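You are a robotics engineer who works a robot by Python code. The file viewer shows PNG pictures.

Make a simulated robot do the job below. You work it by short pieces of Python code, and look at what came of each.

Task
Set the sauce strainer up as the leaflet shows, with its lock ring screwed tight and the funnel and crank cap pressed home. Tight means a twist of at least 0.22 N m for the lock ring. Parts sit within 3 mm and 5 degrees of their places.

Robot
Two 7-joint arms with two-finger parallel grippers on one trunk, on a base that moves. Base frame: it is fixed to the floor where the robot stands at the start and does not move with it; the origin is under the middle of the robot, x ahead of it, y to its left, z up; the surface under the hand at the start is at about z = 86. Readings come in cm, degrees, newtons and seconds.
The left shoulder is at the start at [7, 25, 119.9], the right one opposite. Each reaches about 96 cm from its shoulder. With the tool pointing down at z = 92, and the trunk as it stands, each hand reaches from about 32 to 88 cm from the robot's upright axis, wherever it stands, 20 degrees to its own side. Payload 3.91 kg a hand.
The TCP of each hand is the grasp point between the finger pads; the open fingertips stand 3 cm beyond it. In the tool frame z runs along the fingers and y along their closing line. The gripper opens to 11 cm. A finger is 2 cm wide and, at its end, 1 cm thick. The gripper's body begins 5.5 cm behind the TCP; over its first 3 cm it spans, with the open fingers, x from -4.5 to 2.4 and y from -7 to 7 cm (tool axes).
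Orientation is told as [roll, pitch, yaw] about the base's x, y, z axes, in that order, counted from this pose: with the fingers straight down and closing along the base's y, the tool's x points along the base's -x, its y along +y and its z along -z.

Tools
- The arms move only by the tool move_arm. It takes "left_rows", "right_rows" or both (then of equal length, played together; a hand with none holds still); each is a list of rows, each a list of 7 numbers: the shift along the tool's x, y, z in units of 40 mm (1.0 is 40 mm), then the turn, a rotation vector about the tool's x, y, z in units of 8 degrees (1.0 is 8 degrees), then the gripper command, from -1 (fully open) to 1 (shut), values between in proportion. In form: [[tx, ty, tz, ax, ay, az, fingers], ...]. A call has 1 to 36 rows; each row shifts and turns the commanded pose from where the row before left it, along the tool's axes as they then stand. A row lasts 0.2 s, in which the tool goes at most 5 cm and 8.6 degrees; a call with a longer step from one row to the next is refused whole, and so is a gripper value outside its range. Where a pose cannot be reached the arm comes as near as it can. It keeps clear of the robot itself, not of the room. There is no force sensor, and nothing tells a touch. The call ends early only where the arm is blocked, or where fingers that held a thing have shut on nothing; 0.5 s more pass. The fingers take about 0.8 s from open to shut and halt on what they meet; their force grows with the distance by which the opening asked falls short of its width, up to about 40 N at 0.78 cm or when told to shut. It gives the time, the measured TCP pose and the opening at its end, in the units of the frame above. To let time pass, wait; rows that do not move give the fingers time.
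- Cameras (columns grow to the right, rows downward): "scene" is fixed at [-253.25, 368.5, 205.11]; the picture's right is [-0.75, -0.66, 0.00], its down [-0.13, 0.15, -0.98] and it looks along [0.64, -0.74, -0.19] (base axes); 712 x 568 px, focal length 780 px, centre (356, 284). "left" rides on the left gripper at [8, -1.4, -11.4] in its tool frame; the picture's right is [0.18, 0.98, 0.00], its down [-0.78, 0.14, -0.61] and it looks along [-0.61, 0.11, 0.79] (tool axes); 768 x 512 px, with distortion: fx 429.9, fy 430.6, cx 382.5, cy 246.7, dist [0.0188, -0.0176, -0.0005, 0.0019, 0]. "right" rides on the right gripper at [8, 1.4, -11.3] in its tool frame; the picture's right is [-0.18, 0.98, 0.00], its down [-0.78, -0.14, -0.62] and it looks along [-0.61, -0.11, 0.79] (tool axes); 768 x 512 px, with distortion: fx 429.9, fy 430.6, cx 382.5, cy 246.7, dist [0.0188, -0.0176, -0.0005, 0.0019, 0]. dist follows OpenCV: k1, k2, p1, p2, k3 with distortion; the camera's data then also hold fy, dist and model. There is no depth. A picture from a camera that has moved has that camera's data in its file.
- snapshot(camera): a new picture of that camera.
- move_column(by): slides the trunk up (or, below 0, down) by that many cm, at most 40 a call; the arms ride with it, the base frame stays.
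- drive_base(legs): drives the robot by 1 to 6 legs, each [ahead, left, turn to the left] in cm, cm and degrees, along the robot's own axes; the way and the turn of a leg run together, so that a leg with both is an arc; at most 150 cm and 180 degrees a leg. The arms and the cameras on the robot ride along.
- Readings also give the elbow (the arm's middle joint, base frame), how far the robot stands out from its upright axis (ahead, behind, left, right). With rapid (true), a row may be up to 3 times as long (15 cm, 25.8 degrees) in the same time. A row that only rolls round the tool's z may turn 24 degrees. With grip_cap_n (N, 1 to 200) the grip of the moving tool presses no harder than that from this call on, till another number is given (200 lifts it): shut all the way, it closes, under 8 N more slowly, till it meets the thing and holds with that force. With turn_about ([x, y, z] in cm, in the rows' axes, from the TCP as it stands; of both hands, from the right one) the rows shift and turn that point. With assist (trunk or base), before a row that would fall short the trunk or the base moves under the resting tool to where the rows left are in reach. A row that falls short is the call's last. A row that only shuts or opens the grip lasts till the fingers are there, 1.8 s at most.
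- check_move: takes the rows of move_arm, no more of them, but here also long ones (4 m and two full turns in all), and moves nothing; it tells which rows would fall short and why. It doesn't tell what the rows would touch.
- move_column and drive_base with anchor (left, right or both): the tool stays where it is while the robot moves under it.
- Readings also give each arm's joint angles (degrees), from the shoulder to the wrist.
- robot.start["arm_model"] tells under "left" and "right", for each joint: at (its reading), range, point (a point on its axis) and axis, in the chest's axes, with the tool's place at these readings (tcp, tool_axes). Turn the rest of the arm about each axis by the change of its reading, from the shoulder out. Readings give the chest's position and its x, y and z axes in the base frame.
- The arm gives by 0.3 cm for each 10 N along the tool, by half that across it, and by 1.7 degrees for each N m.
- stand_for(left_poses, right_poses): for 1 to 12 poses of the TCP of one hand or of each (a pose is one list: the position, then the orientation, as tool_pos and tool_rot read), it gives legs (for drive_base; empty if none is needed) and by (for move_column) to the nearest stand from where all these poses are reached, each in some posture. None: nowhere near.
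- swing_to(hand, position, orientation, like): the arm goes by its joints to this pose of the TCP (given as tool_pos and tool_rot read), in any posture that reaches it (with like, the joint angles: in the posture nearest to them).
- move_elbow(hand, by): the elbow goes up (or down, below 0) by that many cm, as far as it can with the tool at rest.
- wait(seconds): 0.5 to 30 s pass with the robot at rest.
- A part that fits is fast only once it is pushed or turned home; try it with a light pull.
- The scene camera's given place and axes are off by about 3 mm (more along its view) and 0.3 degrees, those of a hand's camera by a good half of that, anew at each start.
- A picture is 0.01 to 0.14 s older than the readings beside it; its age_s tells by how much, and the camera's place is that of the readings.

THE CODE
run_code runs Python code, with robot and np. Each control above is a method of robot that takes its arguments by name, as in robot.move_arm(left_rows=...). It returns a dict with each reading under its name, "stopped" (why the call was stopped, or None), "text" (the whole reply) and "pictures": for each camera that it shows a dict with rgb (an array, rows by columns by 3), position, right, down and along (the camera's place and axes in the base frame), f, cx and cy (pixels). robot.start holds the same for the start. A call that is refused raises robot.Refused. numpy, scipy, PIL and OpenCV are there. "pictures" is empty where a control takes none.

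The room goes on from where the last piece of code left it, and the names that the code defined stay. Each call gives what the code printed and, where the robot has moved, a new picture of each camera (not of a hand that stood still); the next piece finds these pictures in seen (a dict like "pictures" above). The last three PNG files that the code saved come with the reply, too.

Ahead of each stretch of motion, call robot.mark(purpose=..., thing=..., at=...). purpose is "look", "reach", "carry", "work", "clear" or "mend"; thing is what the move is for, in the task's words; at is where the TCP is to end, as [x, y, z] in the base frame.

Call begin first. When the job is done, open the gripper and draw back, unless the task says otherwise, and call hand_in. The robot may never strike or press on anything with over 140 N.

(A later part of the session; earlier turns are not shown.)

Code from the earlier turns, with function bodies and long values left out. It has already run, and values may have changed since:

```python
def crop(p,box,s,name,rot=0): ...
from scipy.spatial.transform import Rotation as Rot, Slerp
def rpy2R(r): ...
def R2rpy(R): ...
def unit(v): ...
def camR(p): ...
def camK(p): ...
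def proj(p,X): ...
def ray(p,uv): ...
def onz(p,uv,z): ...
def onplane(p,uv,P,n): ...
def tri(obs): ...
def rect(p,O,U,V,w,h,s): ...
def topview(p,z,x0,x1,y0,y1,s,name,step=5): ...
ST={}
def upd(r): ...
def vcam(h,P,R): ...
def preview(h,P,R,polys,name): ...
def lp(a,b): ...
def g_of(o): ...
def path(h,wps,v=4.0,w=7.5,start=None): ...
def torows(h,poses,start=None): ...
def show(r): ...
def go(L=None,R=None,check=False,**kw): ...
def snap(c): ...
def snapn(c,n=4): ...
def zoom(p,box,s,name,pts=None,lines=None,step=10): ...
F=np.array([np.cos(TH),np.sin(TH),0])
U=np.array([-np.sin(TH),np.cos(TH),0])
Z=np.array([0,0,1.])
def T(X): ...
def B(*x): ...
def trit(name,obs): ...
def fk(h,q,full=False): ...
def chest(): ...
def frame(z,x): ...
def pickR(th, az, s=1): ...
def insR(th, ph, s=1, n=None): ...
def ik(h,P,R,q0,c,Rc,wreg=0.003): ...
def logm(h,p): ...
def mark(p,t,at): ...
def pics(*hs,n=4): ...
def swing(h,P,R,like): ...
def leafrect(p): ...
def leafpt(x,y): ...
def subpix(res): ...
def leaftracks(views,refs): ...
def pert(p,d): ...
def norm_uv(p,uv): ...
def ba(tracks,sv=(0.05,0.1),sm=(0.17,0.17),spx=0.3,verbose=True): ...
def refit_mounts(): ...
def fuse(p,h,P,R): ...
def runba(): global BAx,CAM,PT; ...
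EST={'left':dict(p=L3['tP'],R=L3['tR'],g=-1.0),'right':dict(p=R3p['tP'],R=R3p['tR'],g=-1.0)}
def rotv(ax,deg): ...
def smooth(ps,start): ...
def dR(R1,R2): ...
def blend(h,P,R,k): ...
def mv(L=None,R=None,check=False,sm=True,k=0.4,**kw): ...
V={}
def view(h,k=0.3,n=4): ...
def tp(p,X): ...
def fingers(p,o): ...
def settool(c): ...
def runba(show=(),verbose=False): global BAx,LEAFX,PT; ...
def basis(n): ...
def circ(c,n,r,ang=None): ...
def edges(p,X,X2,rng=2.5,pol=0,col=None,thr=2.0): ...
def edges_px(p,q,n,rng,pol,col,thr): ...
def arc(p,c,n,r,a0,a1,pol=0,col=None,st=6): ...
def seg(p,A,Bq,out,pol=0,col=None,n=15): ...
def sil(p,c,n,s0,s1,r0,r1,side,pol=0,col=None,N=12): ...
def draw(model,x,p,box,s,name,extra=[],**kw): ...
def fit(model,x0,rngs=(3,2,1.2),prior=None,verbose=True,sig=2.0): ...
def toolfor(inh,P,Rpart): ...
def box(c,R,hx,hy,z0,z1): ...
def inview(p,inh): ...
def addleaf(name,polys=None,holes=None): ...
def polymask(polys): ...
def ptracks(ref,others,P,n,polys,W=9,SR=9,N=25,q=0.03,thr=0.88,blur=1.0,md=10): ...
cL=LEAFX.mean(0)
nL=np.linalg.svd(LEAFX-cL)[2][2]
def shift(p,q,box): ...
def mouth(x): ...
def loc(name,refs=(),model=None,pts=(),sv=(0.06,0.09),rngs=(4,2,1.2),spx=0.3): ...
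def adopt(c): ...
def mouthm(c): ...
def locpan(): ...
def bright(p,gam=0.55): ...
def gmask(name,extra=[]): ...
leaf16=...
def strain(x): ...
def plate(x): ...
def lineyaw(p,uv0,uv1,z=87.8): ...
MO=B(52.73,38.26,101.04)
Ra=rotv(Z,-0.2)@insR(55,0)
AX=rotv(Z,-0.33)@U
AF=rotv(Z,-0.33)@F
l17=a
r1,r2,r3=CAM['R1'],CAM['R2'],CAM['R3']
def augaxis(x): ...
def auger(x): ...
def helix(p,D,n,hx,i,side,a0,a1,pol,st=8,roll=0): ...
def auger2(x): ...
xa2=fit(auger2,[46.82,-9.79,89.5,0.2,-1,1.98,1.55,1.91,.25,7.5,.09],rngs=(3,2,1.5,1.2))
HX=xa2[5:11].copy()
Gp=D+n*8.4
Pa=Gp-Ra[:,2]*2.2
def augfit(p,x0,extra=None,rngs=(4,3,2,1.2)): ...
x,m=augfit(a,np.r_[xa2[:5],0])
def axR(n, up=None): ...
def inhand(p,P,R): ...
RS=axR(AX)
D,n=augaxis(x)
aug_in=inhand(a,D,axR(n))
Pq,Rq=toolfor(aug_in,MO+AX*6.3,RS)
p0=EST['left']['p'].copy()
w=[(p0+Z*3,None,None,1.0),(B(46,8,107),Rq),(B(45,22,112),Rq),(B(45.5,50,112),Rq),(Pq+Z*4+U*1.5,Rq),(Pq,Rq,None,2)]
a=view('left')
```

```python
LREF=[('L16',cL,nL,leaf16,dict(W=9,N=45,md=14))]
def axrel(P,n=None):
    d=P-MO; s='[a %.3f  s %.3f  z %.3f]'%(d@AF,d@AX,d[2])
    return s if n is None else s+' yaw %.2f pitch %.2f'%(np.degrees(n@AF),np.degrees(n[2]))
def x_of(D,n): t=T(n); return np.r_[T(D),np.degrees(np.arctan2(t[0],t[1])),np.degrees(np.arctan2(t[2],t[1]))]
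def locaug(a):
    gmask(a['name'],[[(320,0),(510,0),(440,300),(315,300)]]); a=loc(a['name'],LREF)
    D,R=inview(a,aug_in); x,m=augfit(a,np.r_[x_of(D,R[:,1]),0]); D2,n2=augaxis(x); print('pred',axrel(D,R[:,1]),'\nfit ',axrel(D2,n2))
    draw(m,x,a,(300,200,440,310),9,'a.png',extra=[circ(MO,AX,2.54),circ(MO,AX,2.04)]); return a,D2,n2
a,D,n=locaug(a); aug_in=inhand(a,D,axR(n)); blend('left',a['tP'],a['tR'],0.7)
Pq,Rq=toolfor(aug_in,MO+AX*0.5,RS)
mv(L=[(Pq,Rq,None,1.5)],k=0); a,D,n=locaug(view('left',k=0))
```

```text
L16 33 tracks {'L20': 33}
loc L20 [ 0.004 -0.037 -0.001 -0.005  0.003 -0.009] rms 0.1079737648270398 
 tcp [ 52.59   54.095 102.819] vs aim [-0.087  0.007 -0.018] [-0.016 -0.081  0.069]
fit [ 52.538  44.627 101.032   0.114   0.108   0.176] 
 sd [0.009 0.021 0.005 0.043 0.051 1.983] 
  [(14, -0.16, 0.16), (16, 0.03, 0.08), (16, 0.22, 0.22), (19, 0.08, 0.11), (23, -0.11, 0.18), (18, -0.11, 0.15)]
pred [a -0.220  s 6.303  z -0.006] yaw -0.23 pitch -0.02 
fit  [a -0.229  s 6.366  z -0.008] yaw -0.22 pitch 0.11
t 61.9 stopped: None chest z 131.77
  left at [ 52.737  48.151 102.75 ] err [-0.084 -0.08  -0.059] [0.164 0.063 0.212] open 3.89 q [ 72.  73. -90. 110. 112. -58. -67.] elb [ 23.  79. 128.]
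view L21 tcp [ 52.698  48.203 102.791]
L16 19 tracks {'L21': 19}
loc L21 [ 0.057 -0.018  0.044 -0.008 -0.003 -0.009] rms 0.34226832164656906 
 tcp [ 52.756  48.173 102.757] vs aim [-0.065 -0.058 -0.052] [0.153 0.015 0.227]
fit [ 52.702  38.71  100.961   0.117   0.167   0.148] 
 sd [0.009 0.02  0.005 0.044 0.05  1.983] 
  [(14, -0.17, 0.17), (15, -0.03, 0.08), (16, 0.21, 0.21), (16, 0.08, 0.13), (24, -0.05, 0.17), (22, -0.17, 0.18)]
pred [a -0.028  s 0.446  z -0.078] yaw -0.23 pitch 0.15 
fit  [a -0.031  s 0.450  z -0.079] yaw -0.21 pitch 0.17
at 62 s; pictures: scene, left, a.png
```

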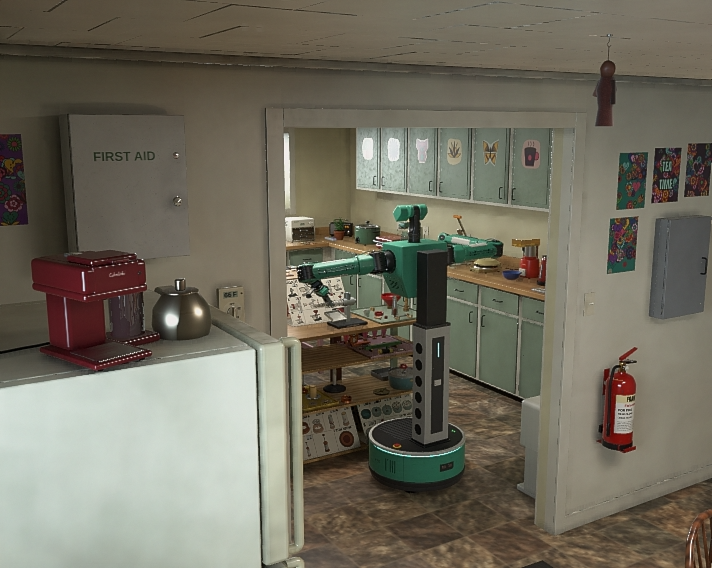

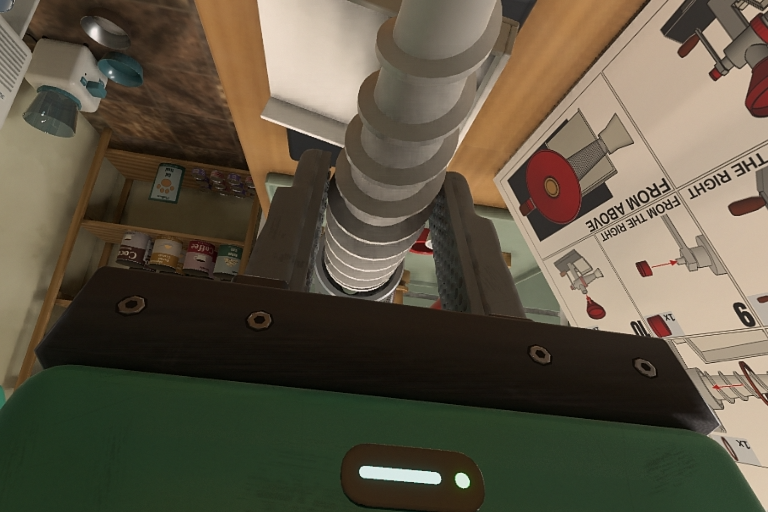

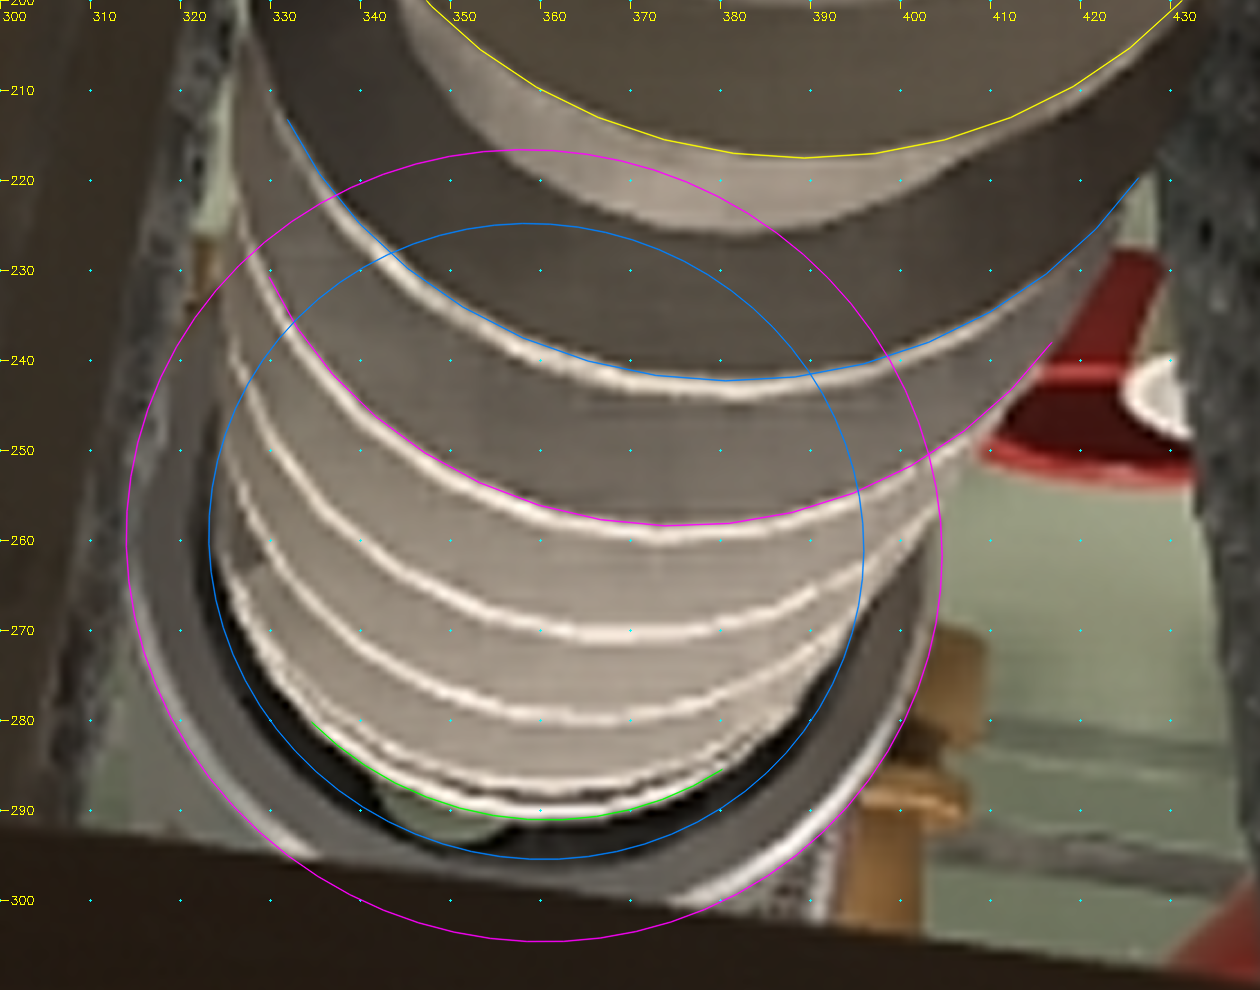

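```python
p1=EST['left']['p']+Z*0.06
mv(L=[(p1,None),(p1-AX*1.1,None,None,0.4)],k=0); a,D,n=locaug(view('left',k=0))
```

```text
t 63.4 stopped: None chest z 131.72
  left at [ 52.911  47.189 102.82 ] err [ 0.097  0.058 -0.049] [0.165 0.146 0.155] open 3.89 q [ 74.  72. -92. 110. 112. -58. -65.] elb [ 23.  79. 128.]
view L22 tcp [ 52.845  47.191 102.822]
L16 12 tracks {'L22': 12}
loc L22 [-0.012  0.05  -0.01  -0.046 -0.     0.012] rms 0.11956535355695366 
 tcp [ 52.841  47.18  102.884] vs aim [0.027 0.049 0.015] [0.131 0.093 0.152]
fit [ 52.762  37.754 101.076   0.222   0.305   0.26 ] 
 sd [0.01  0.019 0.006 0.048 0.055 1.983] 
  [(8, -0.14, 0.3), (15, -0.1, 0.1), (16, 0.1, 0.17), (18, 0.02, 0.09), (23, -0.01, 0.18), (21, -0.08, 0.09)]
pred [a 0.048  s -0.547  z 0.053] yaw -0.15 pitch 0.13 
fit  [a 0.035  s -0.505  z 0.036] yaw -0.11 pitch 0.31
at 63 s; pictures: scene, left, a.png
```

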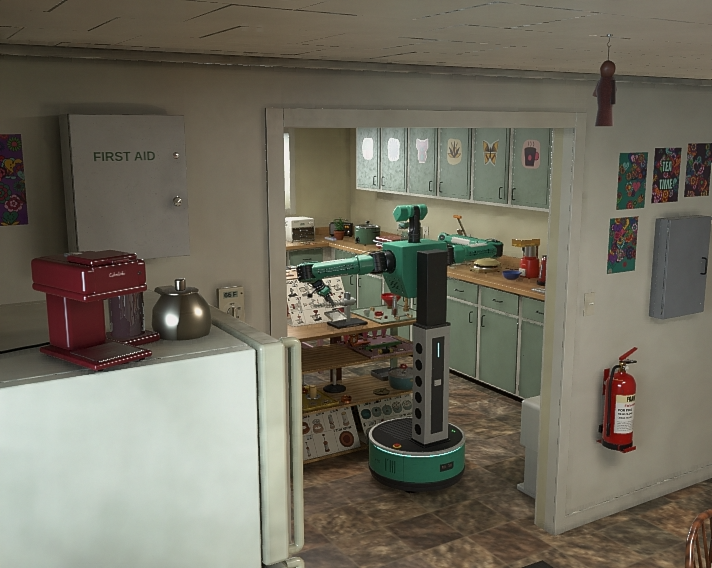

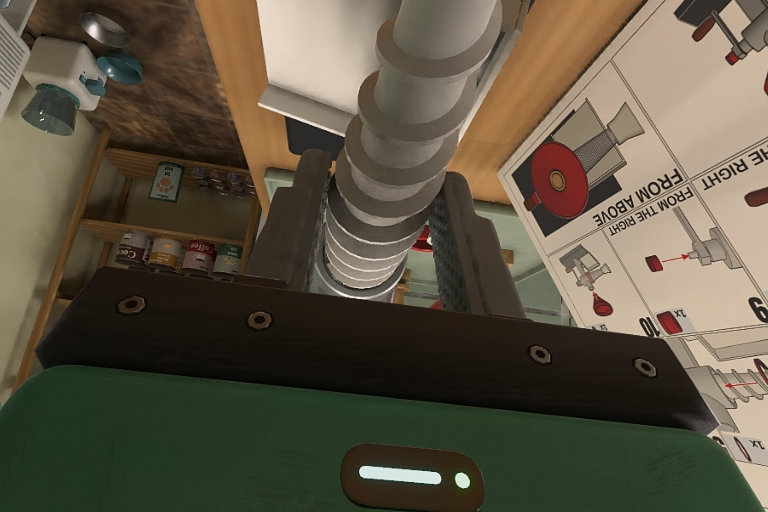

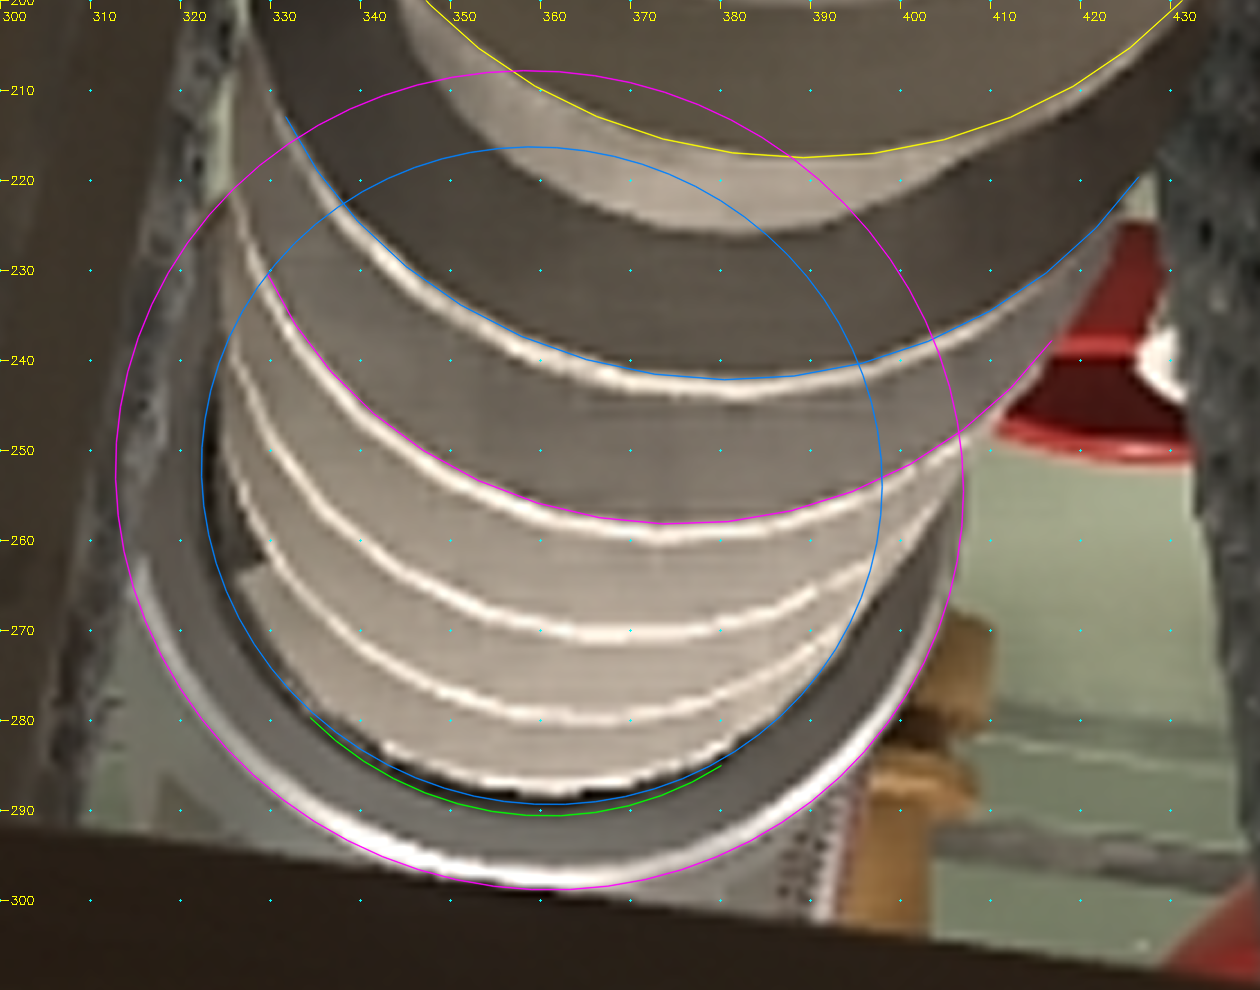

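```python
p1=EST['left']['p']-F*0.04-Z*0.04; s_now=-0.6
for s in(-4.0,-5.4,-7.0):
    r=mv(L=[(p1+AX*(s-s_now),None,None,0.7)],k=0)
    if r['stopped'] or (ST['left']['p']-EST['left']['p'])@AX>0.28: break
a=view('left',k=0); gmask(a['name'],[[(320,0),(510,0),(440,300),(315,300)]]); a=loc(a['name'],LREF); D,R=inview(a,aug_in); print(axrel(D,R[:,1]),shift(V['L21'],a,(380,40,470,150)))
zoom(a,(270,100,500,320),5,'a.png',lines=[circ(MO,AX,2.54),circ(MO,AX,2.04)],step=20)
```

```text
t 65.1 stopped: None chest z 131.73
  left at [ 52.767  43.751 102.8  ] err [ 0.012  0.019 -0.029] [0.065 0.146 0.055] open 3.89 q [ 74.  69. -92. 112. 108. -56. -60.] elb [ 25.  78. 127.]
t 66.2 stopped: None chest z 131.72
  left at [ 52.792  42.46  102.78 ] err [ 0.045  0.128 -0.049] [0.065 0.147 0.355] open 3.89 q [ 74.  68. -92. 113. 107. -55. -57.] elb [ 26.  77. 127.]
t 67.6 stopped: None chest z 131.72
  left at [ 52.714  40.791 102.69 ] err [-0.023  0.06  -0.139] [0.065 0.146 0.255] open 3.89 q [ 74.  66. -92. 114. 105. -54. -54.] elb [ 27.  77. 127.]
view L23 tcp [ 52.711  40.745 102.748]
L16 2 tracks {'L23': 2}
loc L23 [ 0.024  0.008 -0.008 -0.02   0.034  0.01 ] rms 0.07672274325540254 
 tcp [ 52.745  40.752 102.76 ] vs aim [ 0.007  0.021 -0.069] [0.086 0.063 0.27 ]
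[a 0.010  s -6.977  z -0.063] yaw -0.27 pitch 0.09 [ 0.41 -0.95  0.85]
at 68 s; pictures: scene, left, a.png
```

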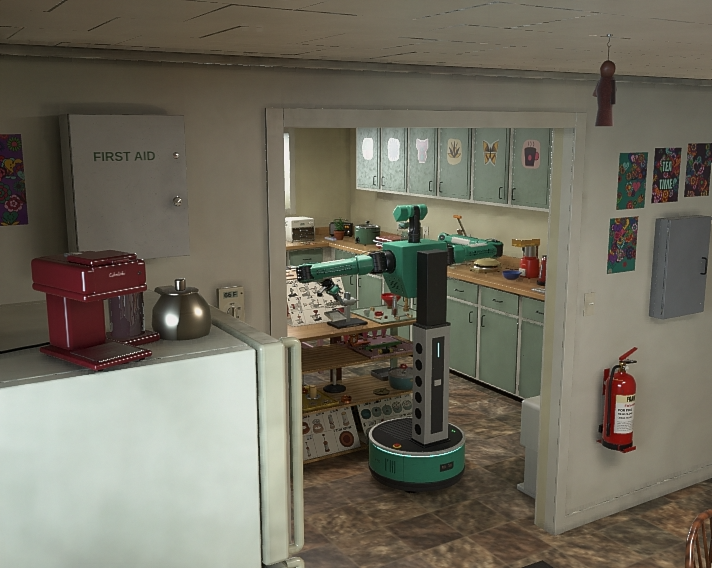

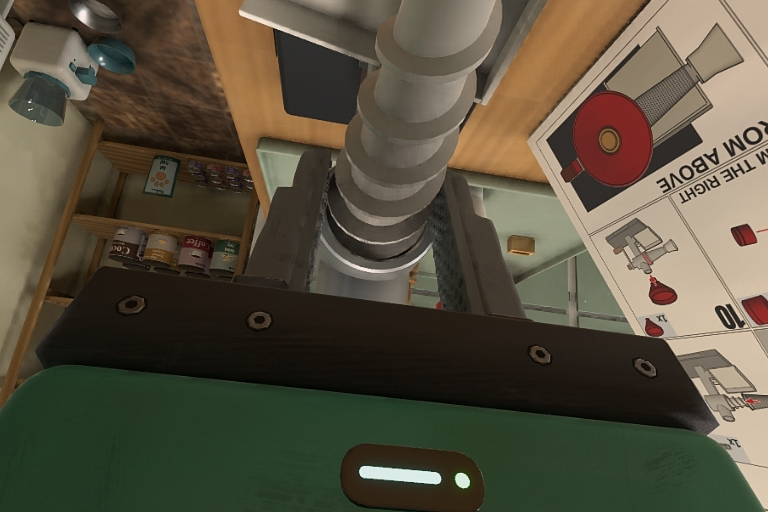

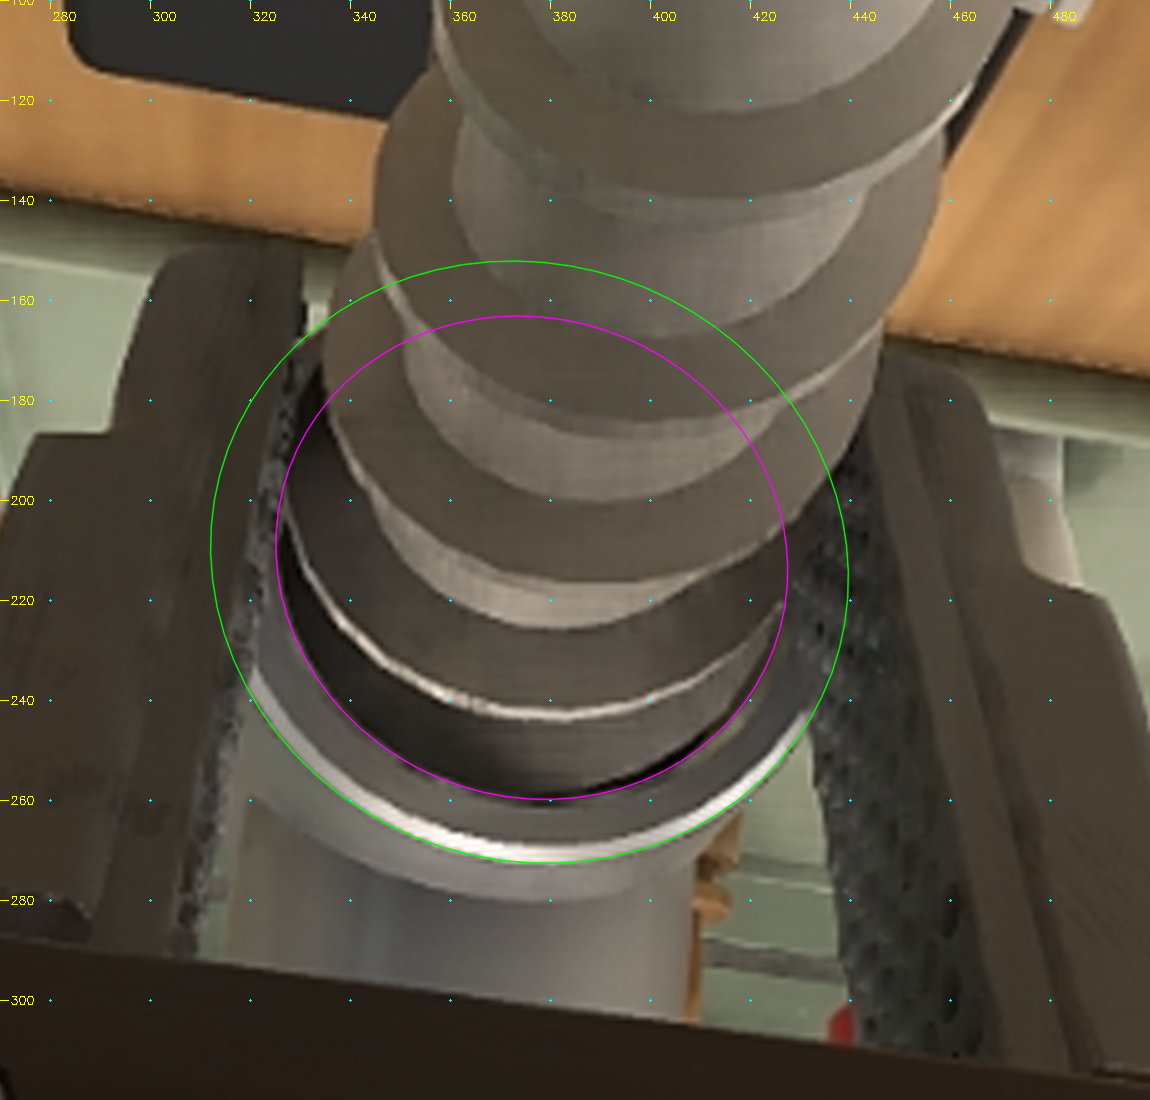

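```python
x,m=augfit(a,np.r_[x_of(D,R[:,1]),0]); print(axrel(*augaxis(x)))
def mouthtop(c): return [arc(c,MO,AX,2.04,40,150,1),arc(c,MO-AX*.08,AX,2.53,35,145,-1)]
l23=loc('L23',LREF,mouthtop)
leaf23=[[(535,140),(655,3),(765,3),(765,440),(725,420),(675,332),(640,320)]]
mv(L=[(EST['left']['p']-AX*0.25,None,None,0.2)],k=0)
a=view('left',k=0); V[a['name']]['mask']=V['L23']['mask']; a=loc(a['name'],[('L23',cL,nL,leaf23,dict(W=9,N=30,md=14))],mouthtop); D,R=inview(a,aug_in); print(axrel(D,R[:,1]),shift(V['L23'],a,(380,40,470,150)))
```

```text
fit [ 52.701  31.343 100.968   0.026   0.134  -0.06 ] 
 sd [0.014 0.027 0.011 0.068 0.09  1.992] 
  [(1, 0.41, 0.41), (6, 0.76, 0.76), (16, -0.06, 0.12), (16, 0.03, 0.17), (23, -0.03, 0.08), (18, 0.06, 0.13)]
[a 0.010  s -6.917  z -0.072] yaw -0.30 pitch 0.13
L16 2 tracks {'L23': 2}
fit [ 0.013  0.023 -0.033  0.003  0.016 -0.01 ] 
 sd [0.021 0.021 0.031 0.07  0.067 0.047] 
  [(15, -0.03, 0.08), (19, 0.04, 0.05)]
loc L23 [ 0.013  0.023 -0.033  0.003  0.016 -0.01 ] rms 0.037678115123237155 
 tcp [ 52.728  40.772 102.777] vs aim [-0.01   0.04  -0.052] [0.105 0.09  0.256]
t 68.5 stopped: None chest z 131.74
  left at [ 52.705  40.788 102.69 ] err [-0.031  0.307 -0.139] [0.065 0.147 0.355] open 3.89 q [ 74.  66. -92. 114. 105. -54. -54.] elb [ 27.  77. 127.]
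view L24 tcp [ 52.661  40.769 102.723]
L23 30 tracks {'L24': 30}
fit [ 0.053  0.051 -0.003 -0.043  0.023 -0.035] 
 sd [0.014 0.011 0.019 0.032 0.041 0.016] 
  [(15, -0.07, 0.08), (19, 0.05, 0.05)]
loc L24 [ 0.053  0.051 -0.003 -0.043  0.023 -0.035] rms 0.04882152456422387 
 tcp [ 52.727  40.761 102.776] vs aim [-0.009  0.279 -0.053] [0.122 0.123 0.388]
[a 0.009  s -6.967  z -0.053] yaw -0.39 pitch 0.12 [-0.09 -0.12  1.  ]
at 69 s; pictures: scene
```

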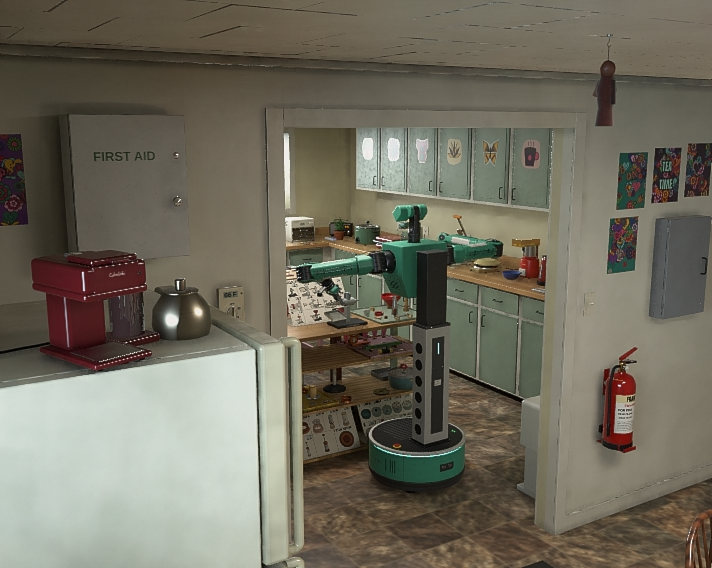

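```python
r0,r1,r2,r3,l0=[CAM[k] for k in('R0','R1','R2','R3','L0')]
def gask(x):
    c=B(x[:3]); n=unit(Z+F*x[5]+U*x[6]); red=[1,-1,-1]
    o=[]
    for p,a0,a1 in((r2,20,160),(r2,200,340),(r3,20,160),(r3,200,340),(l0,20,160),(l0,200,340),(r1,70,160),(r1,200,290)):
        o+=[arc(p,c,n,x[3],a0,a1,-1,red,10),arc(p,c,n,x[4],a0,a1,1,red,10)]
    return o
xg=fit(gask,[54.9,10.55,87.5,2.5,2.05,0,0],rngs=(3,2,1.5))
draw(gask,xg,r3,(420,165,480,215),16,'a.png')
zoom(l0,(120,0,220,80),12,'b.png'); zoom(CAM['L3'],(205,190,300,285),11,'c.png')
```

```text
fit [54.969 10.54  87.384  2.592  2.017 -0.019 -0.018] 
 sd [0.007 0.005 0.012 0.006 0.005 0.009 0.006] 
  [(15, 0.03, 0.1), (15, 0.01, 0.12), (15, 0.12, 0.13), (15, 0.01, 0.13), (15, -0.42, 0.42), (15, 0.42, 0.42), (12, -0.21, 0.22), (10, -0.46, 0.64), (15, -0.04, 0.17), (15, 0.0, 0.14), (15, -0.24, 0.29), (15, -0.02, 0.14), (10, 0.02, 0.21), (10, -0.22, 0.22), (10, 0.13, 0.14), (10, 0.27, 0.27)]
at 69 s; pictures: a.png, b.png, c.png
```

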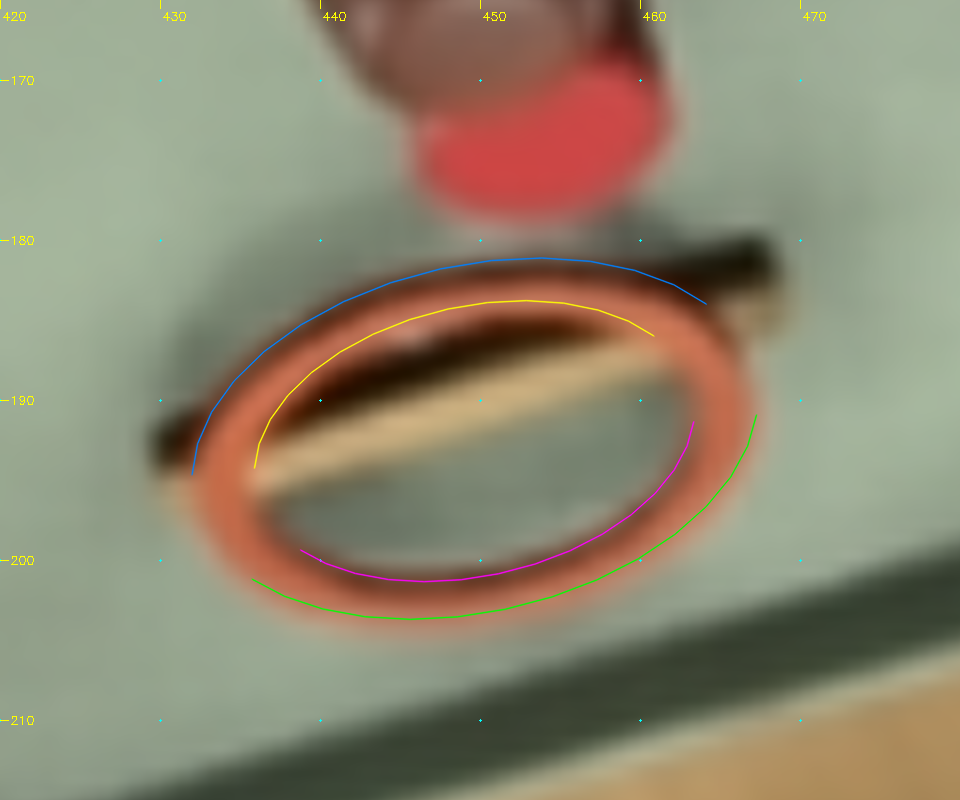

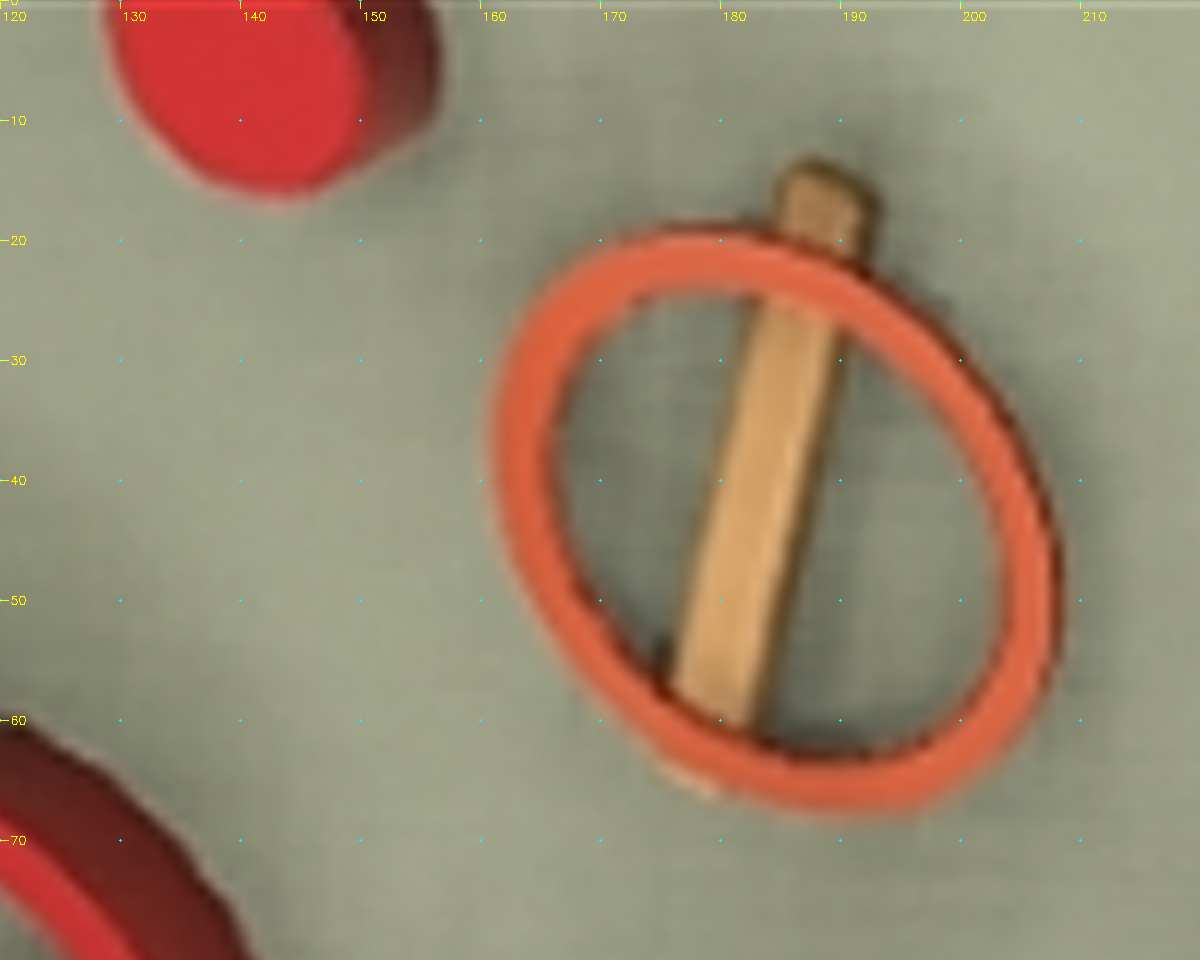

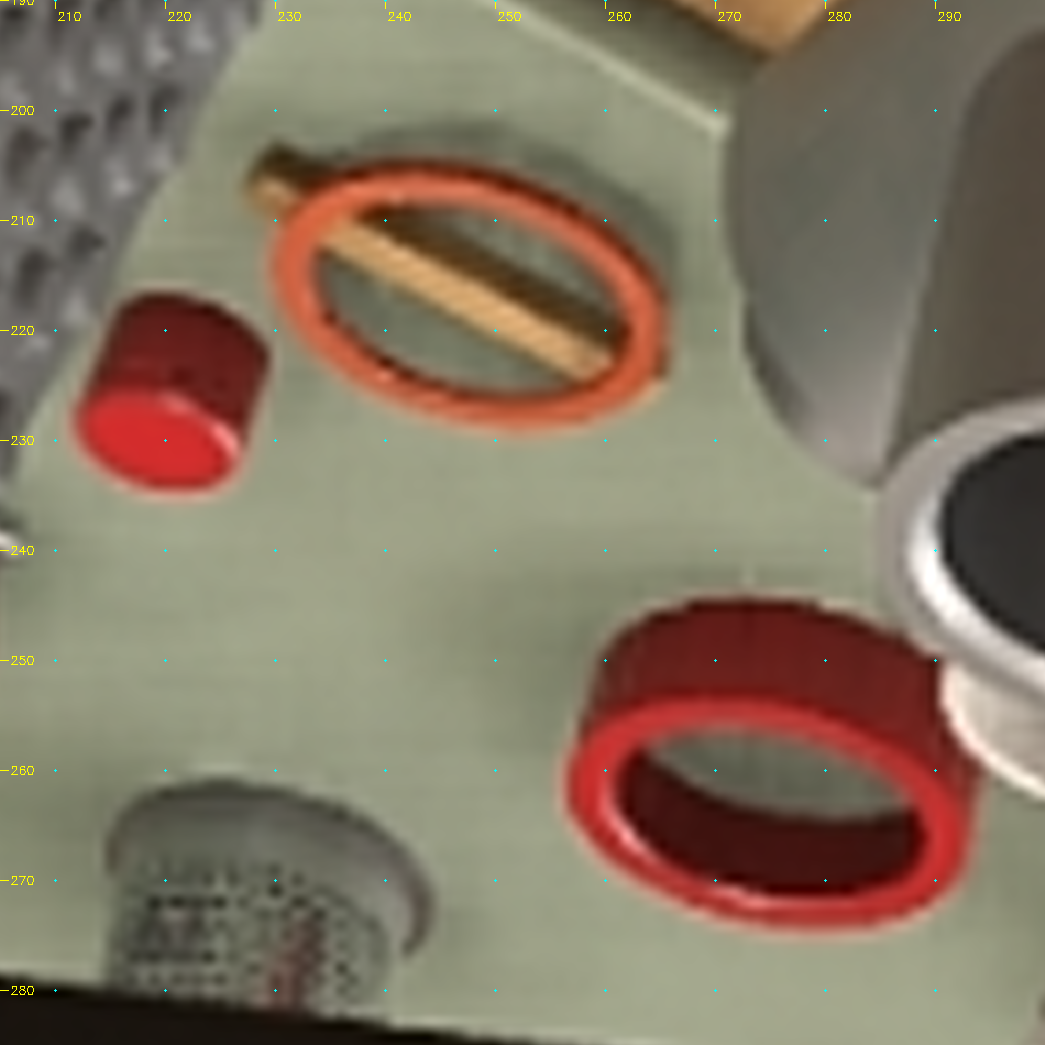

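```python
LREF.append(('L23',cL,nL,leaf23,dict(W=9,N=25,md=14)))
CP=np.array([-0.555,0,2.555])
Rg=pickR(45,17); Gc=B(xg[:3]); Pg=Gc-Rg@CP; p0=EST['left']['p']+AX*0.25; R_0=EST['left']['R']
w=[(p0-R_0[:,2]*6,None,g_of(6.5),2.5),(B(47,40,114),Rot.from_matrix([R_0,Rg]).mean([.75,.25]).as_matrix()),(B(47,16,110),Rot.from_matrix([R_0,Rg]).mean([.2,.8]).as_matrix()),(Pg+Z*8-F*2,Rg,g_of(6.2)),(Pg+Z*3.5,Rg,None,2)]
mv(L=w+[(Pg,Rg)],check=True)
mark('clear','auger',w[0][0])
mv(L=[(p0,None,None),(p0,None,g_of(5.5))],sm=False,k=0)
mark('reach','gasket',Pg)
mv(L=w,k=.6); a=view('left'); b=view('right')
```

```text
26 rows: every row is in reach
t 69.4 stopped: None chest z 131.83
  left at [ 52.778  40.622 102.73 ] err [ 0.04  -0.109 -0.099] [ 0.167  0.227 -0.302] open 5.49 q [ 75.  66. -93. 114. 106. -54. -55.] elb [ 27.  77. 127.]
t 74.8 stopped: None chest z 131.73
  left at [53.631 10.106 93.07 ] err [ 0.015 -0.021 -0.013] [-0.254  0.34   0.159] open 6.2 q [  84.   -6. -125.  101.   42.  -90.  -42.] elb [ 50.  36. 127.]
view L25 tcp [53.557 10.156 92.997]
view R26 tcp [ 49.976 -29.996 117.994]
at 75 s; pictures: scene, left
```

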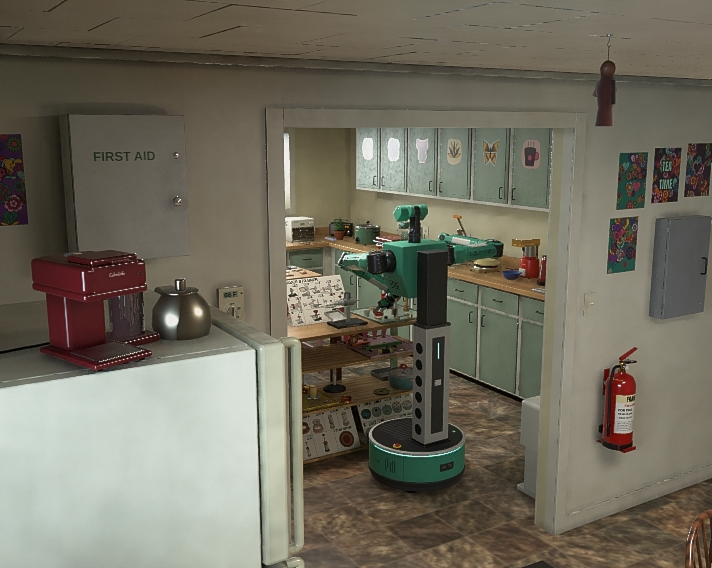

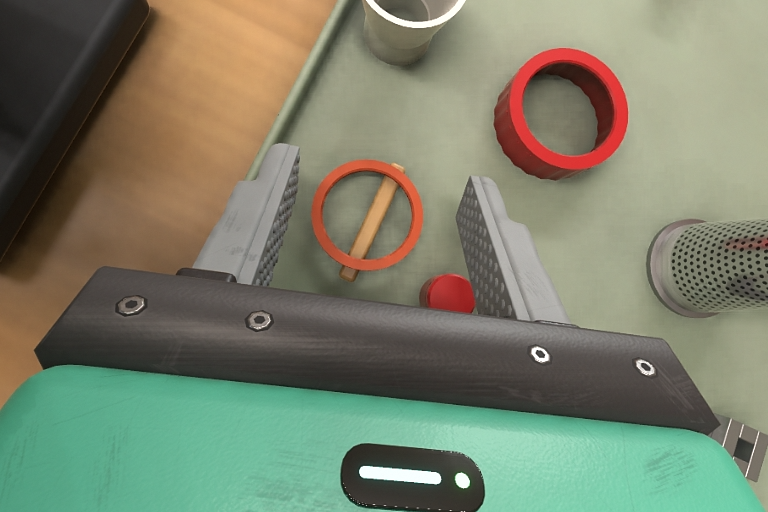

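```python
l25=a; RED=[1,-1,-1]
def tube(p,c,n,ro,ri,h,col,a0=0,a1=350,st=10,outer=True,inner=True,skip=()):
    """outline of a short tube (top centre c, height h below) against the background"""
    e1,e2=basis(n); v=p['position']-c; o=[]; ang=np.array([t for t in np.arange(a0,a1+.1,st) if not any(((t-s0)%360)<=((s1-s0)%360) for s0,s1 in skip)])
    d=np.outer(np.cos(np.radians(ang)),e1)+np.outer(np.sin(np.radians(ang)),e2)
    for r,pol,on in((ro,-1,outer),(ri,1,inner)):
        if not on: continue
        facing=(d@v-r)>0; low=facing if pol<0 else ~facing; off=-np.outer(low*h,n)
        o.append((p,circ(c,n,r,ang)+off,circ(c,n,r,ang+1)+off,circ(c,n,r*1.02,ang)+off,pol,col))
    return o
def gask(x):
    c=B(x[:3]); cr=B(x[6:9]); o=[]; l=pert(l25,np.r_[x[12:15],0,0,0])
    for p in(r2,r3,l0,CAM['L3'],l): o+=tube(p,c,Z,x[3],x[4],x[5],RED,skip=[(-15,15),(165,195)])
    for p in(r0,r1,r2,l0,l): o+=tube(p,cr,Z,x[9],x[10],x[11],RED,inner=False)+[arc(p,cr,Z,x[10],0,350,1,RED,10)]
    return o
xg=fit(gask,[54.97,10.54,87.5,2.53,2.08,.25,63.4,4.1,88.9,3.05,2.3,2.2,0,0,0],rngs=(4,3,2,1.5),sig=np.r_[[2]*12,[.06]*3])
draw(gask,xg,l25,(300,30,640,290),4,'a.png',step=20)
zoom(b,(400,140,540,290),8,'b.png',lines=fingers(l25,6.2))
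```

```text
fit [54.952 10.521 87.588  2.553  2.061  0.278 63.58   4.017 88.403  2.969  2.333  1.871  0.203  0.107  0.075] 
 sd [0.006 0.005 0.014 0.004 0.004 0.019 0.007 0.004 0.014 0.005 0.004 0.021 0.005 0.006 0.018] 
  [(30, -0.09, 0.12), (30, 0.14, 0.14), (27, 0.01, 0.13), (22, 0.11, 0.12), (30, 0.07, 0.24), (30, 0.12, 0.23), (30, -0.1, 0.13), (29, 0.14, 0.28), (30, -0.01, 0.1), (29, -0.14, 0.14), (36, 0.03, 0.09), (20, 0.13, 0.15), (36, 0.12, 0.15), (21, 0.03, 0.15), (36, 0.13, 0.14), (27, 0.28, 0.28), (34, -0.06, 0.1), (29, -0.25, 0.4), (36, -0.3, 0.43), (34, -0.1, 0.23)]
at 75 s; pictures: a.png, b.png
```

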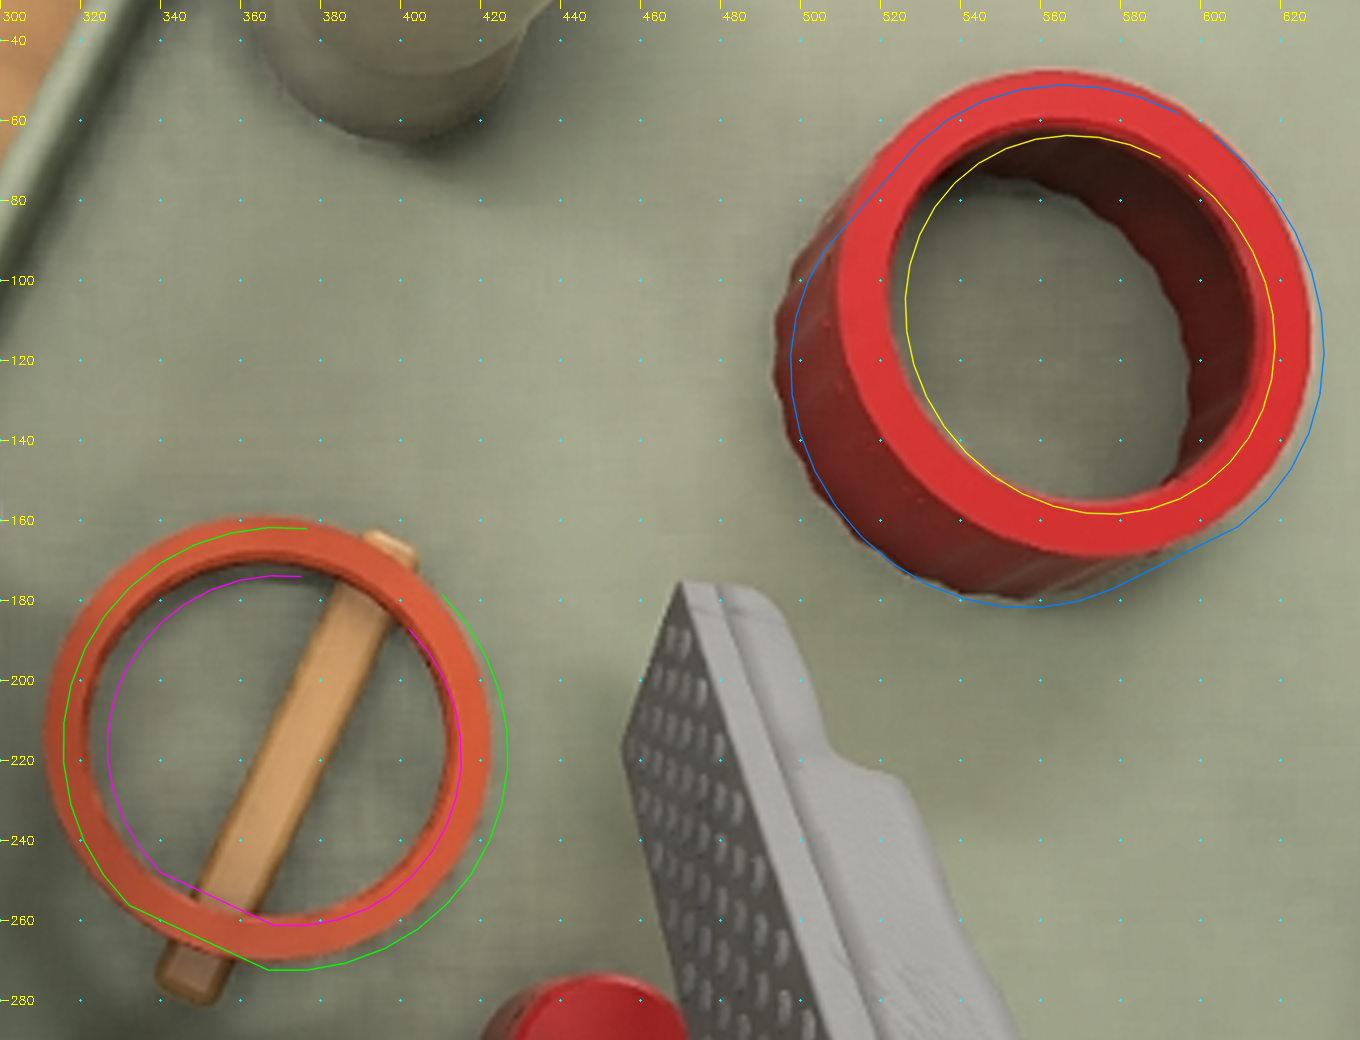

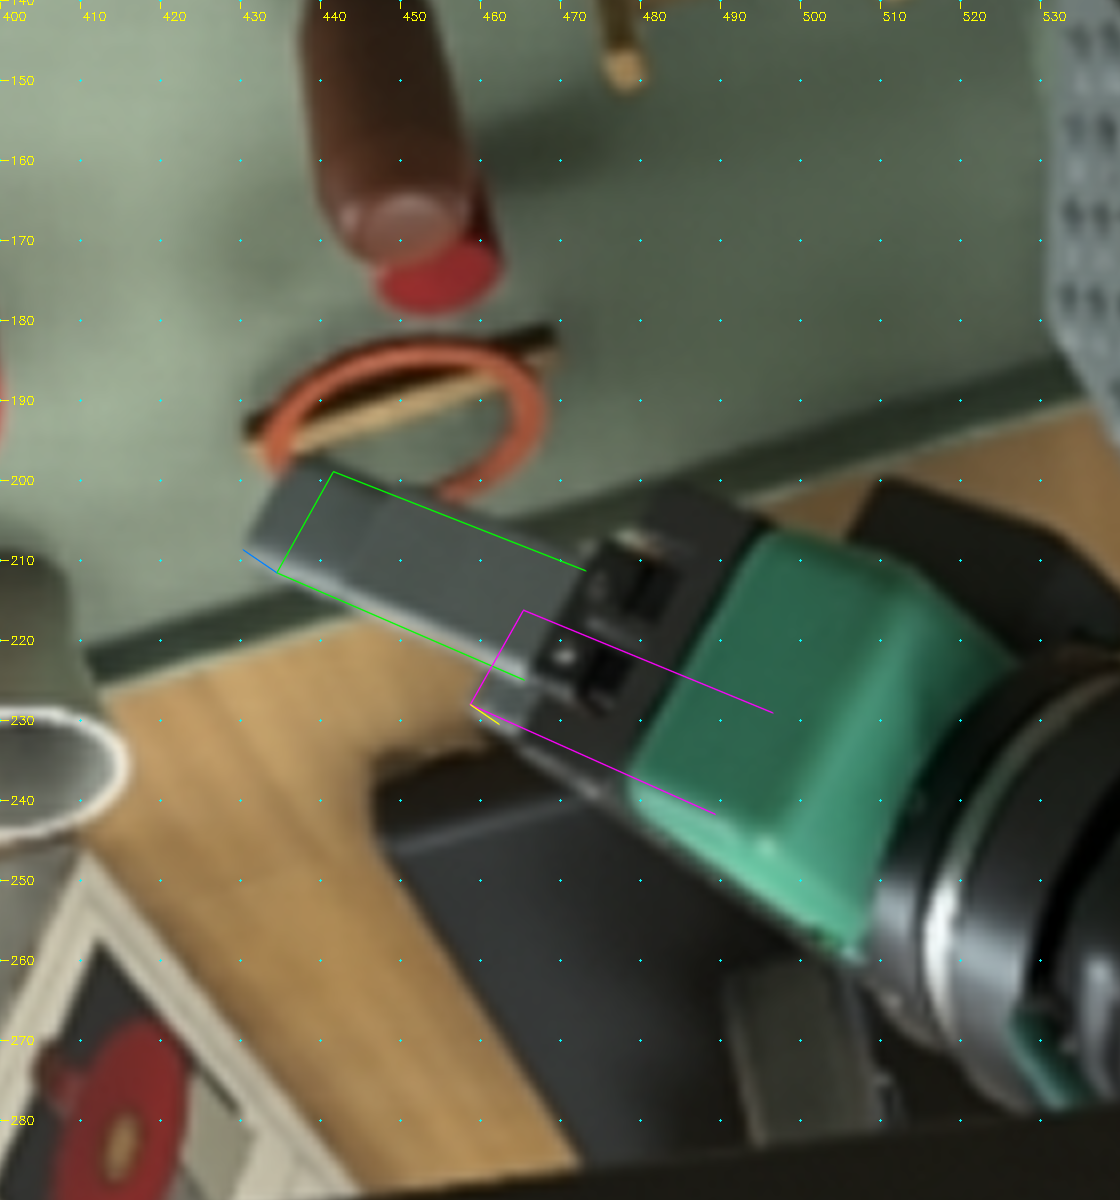

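```python
l25=CAM['L25']=settool(pert(l25,np.r_[xg[12:15],0,0,0])); adopt(l25)
Gc=B(xg[:3])-Z*xg[5]/2; Pg=Gc-Rg@CP
mv(L=[(Pg,Rg,g_of(5.9),1.0)],k=0)
mv(L=[(None,None,1.0)],k=0,grip_cap_n=14); a=view('left',k=0)
def ringfit(p,c,n,ro,ri,h,skip=(),col=RED,rngs=(5,3,2,1.5),inner_top=False):
    e1,e2=basis(n)
    def pose(x): return c+x[:3],unit(n+e1*np.radians(x[3])+e2*np.radians(x[4]))
    def m(x):
        cc,nn=pose(x); return tube(p,cc,nn,ro,ri,h,col,inner=False,skip=skip)+([arc(p,cc,nn,ri,0,350,1,col,10)] if inner_top else tube(p,cc,nn,ro,ri,h,col,outer=False))
    x=fit(m,np.zeros(5),rngs=rngs,sig=np.array([.3,.3,.3,4,4])); return pose(x)+(m,x)
c,n,m,x=ringfit(a,B(xg[:3]),Z,*xg[3:6]); print(T(c),T(n),a['tR'].T@(c-a['tP']),a['tR'].T@n)
draw(m,x,a,(260,80,520,310),5,'a.png',step=20)
```

```text
t 76.5 stopped: None chest z 131.73
  left at [53.68  10.184 89.81 ] err [0.081 0.076 0.161] [0.27  0.083 0.283] open 5.89 q [  81.   -6. -127.   98.   40.  -88.  -41.] elb [ 49.  35. 125.]
t 77.6 stopped: None chest z 131.73
  left at [53.673 10.171 89.83 ] err [0.074 0.064 0.181] [ 0.328 -0.11  -0.217] open 5.01 q [  81.   -6. -127.   98.   40.  -88.  -41.] elb [ 49.  36. 125.]
view L27 tcp [53.611 10.164 89.828]
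fit [-0.084  0.077  0.119 -1.685  0.54 ] 
 sd [0.004 0.005 0.022 0.567 0.581] 
  [(36, 0.12, 0.24), (36, -0.13, 0.13)]
[54.848 10.57  87.707] [-0.029  0.009  1.   ] [-0.586 -0.026  2.418] [ 0.691 -0.021 -0.723]
at 78 s; pictures: scene, left, a.png
```

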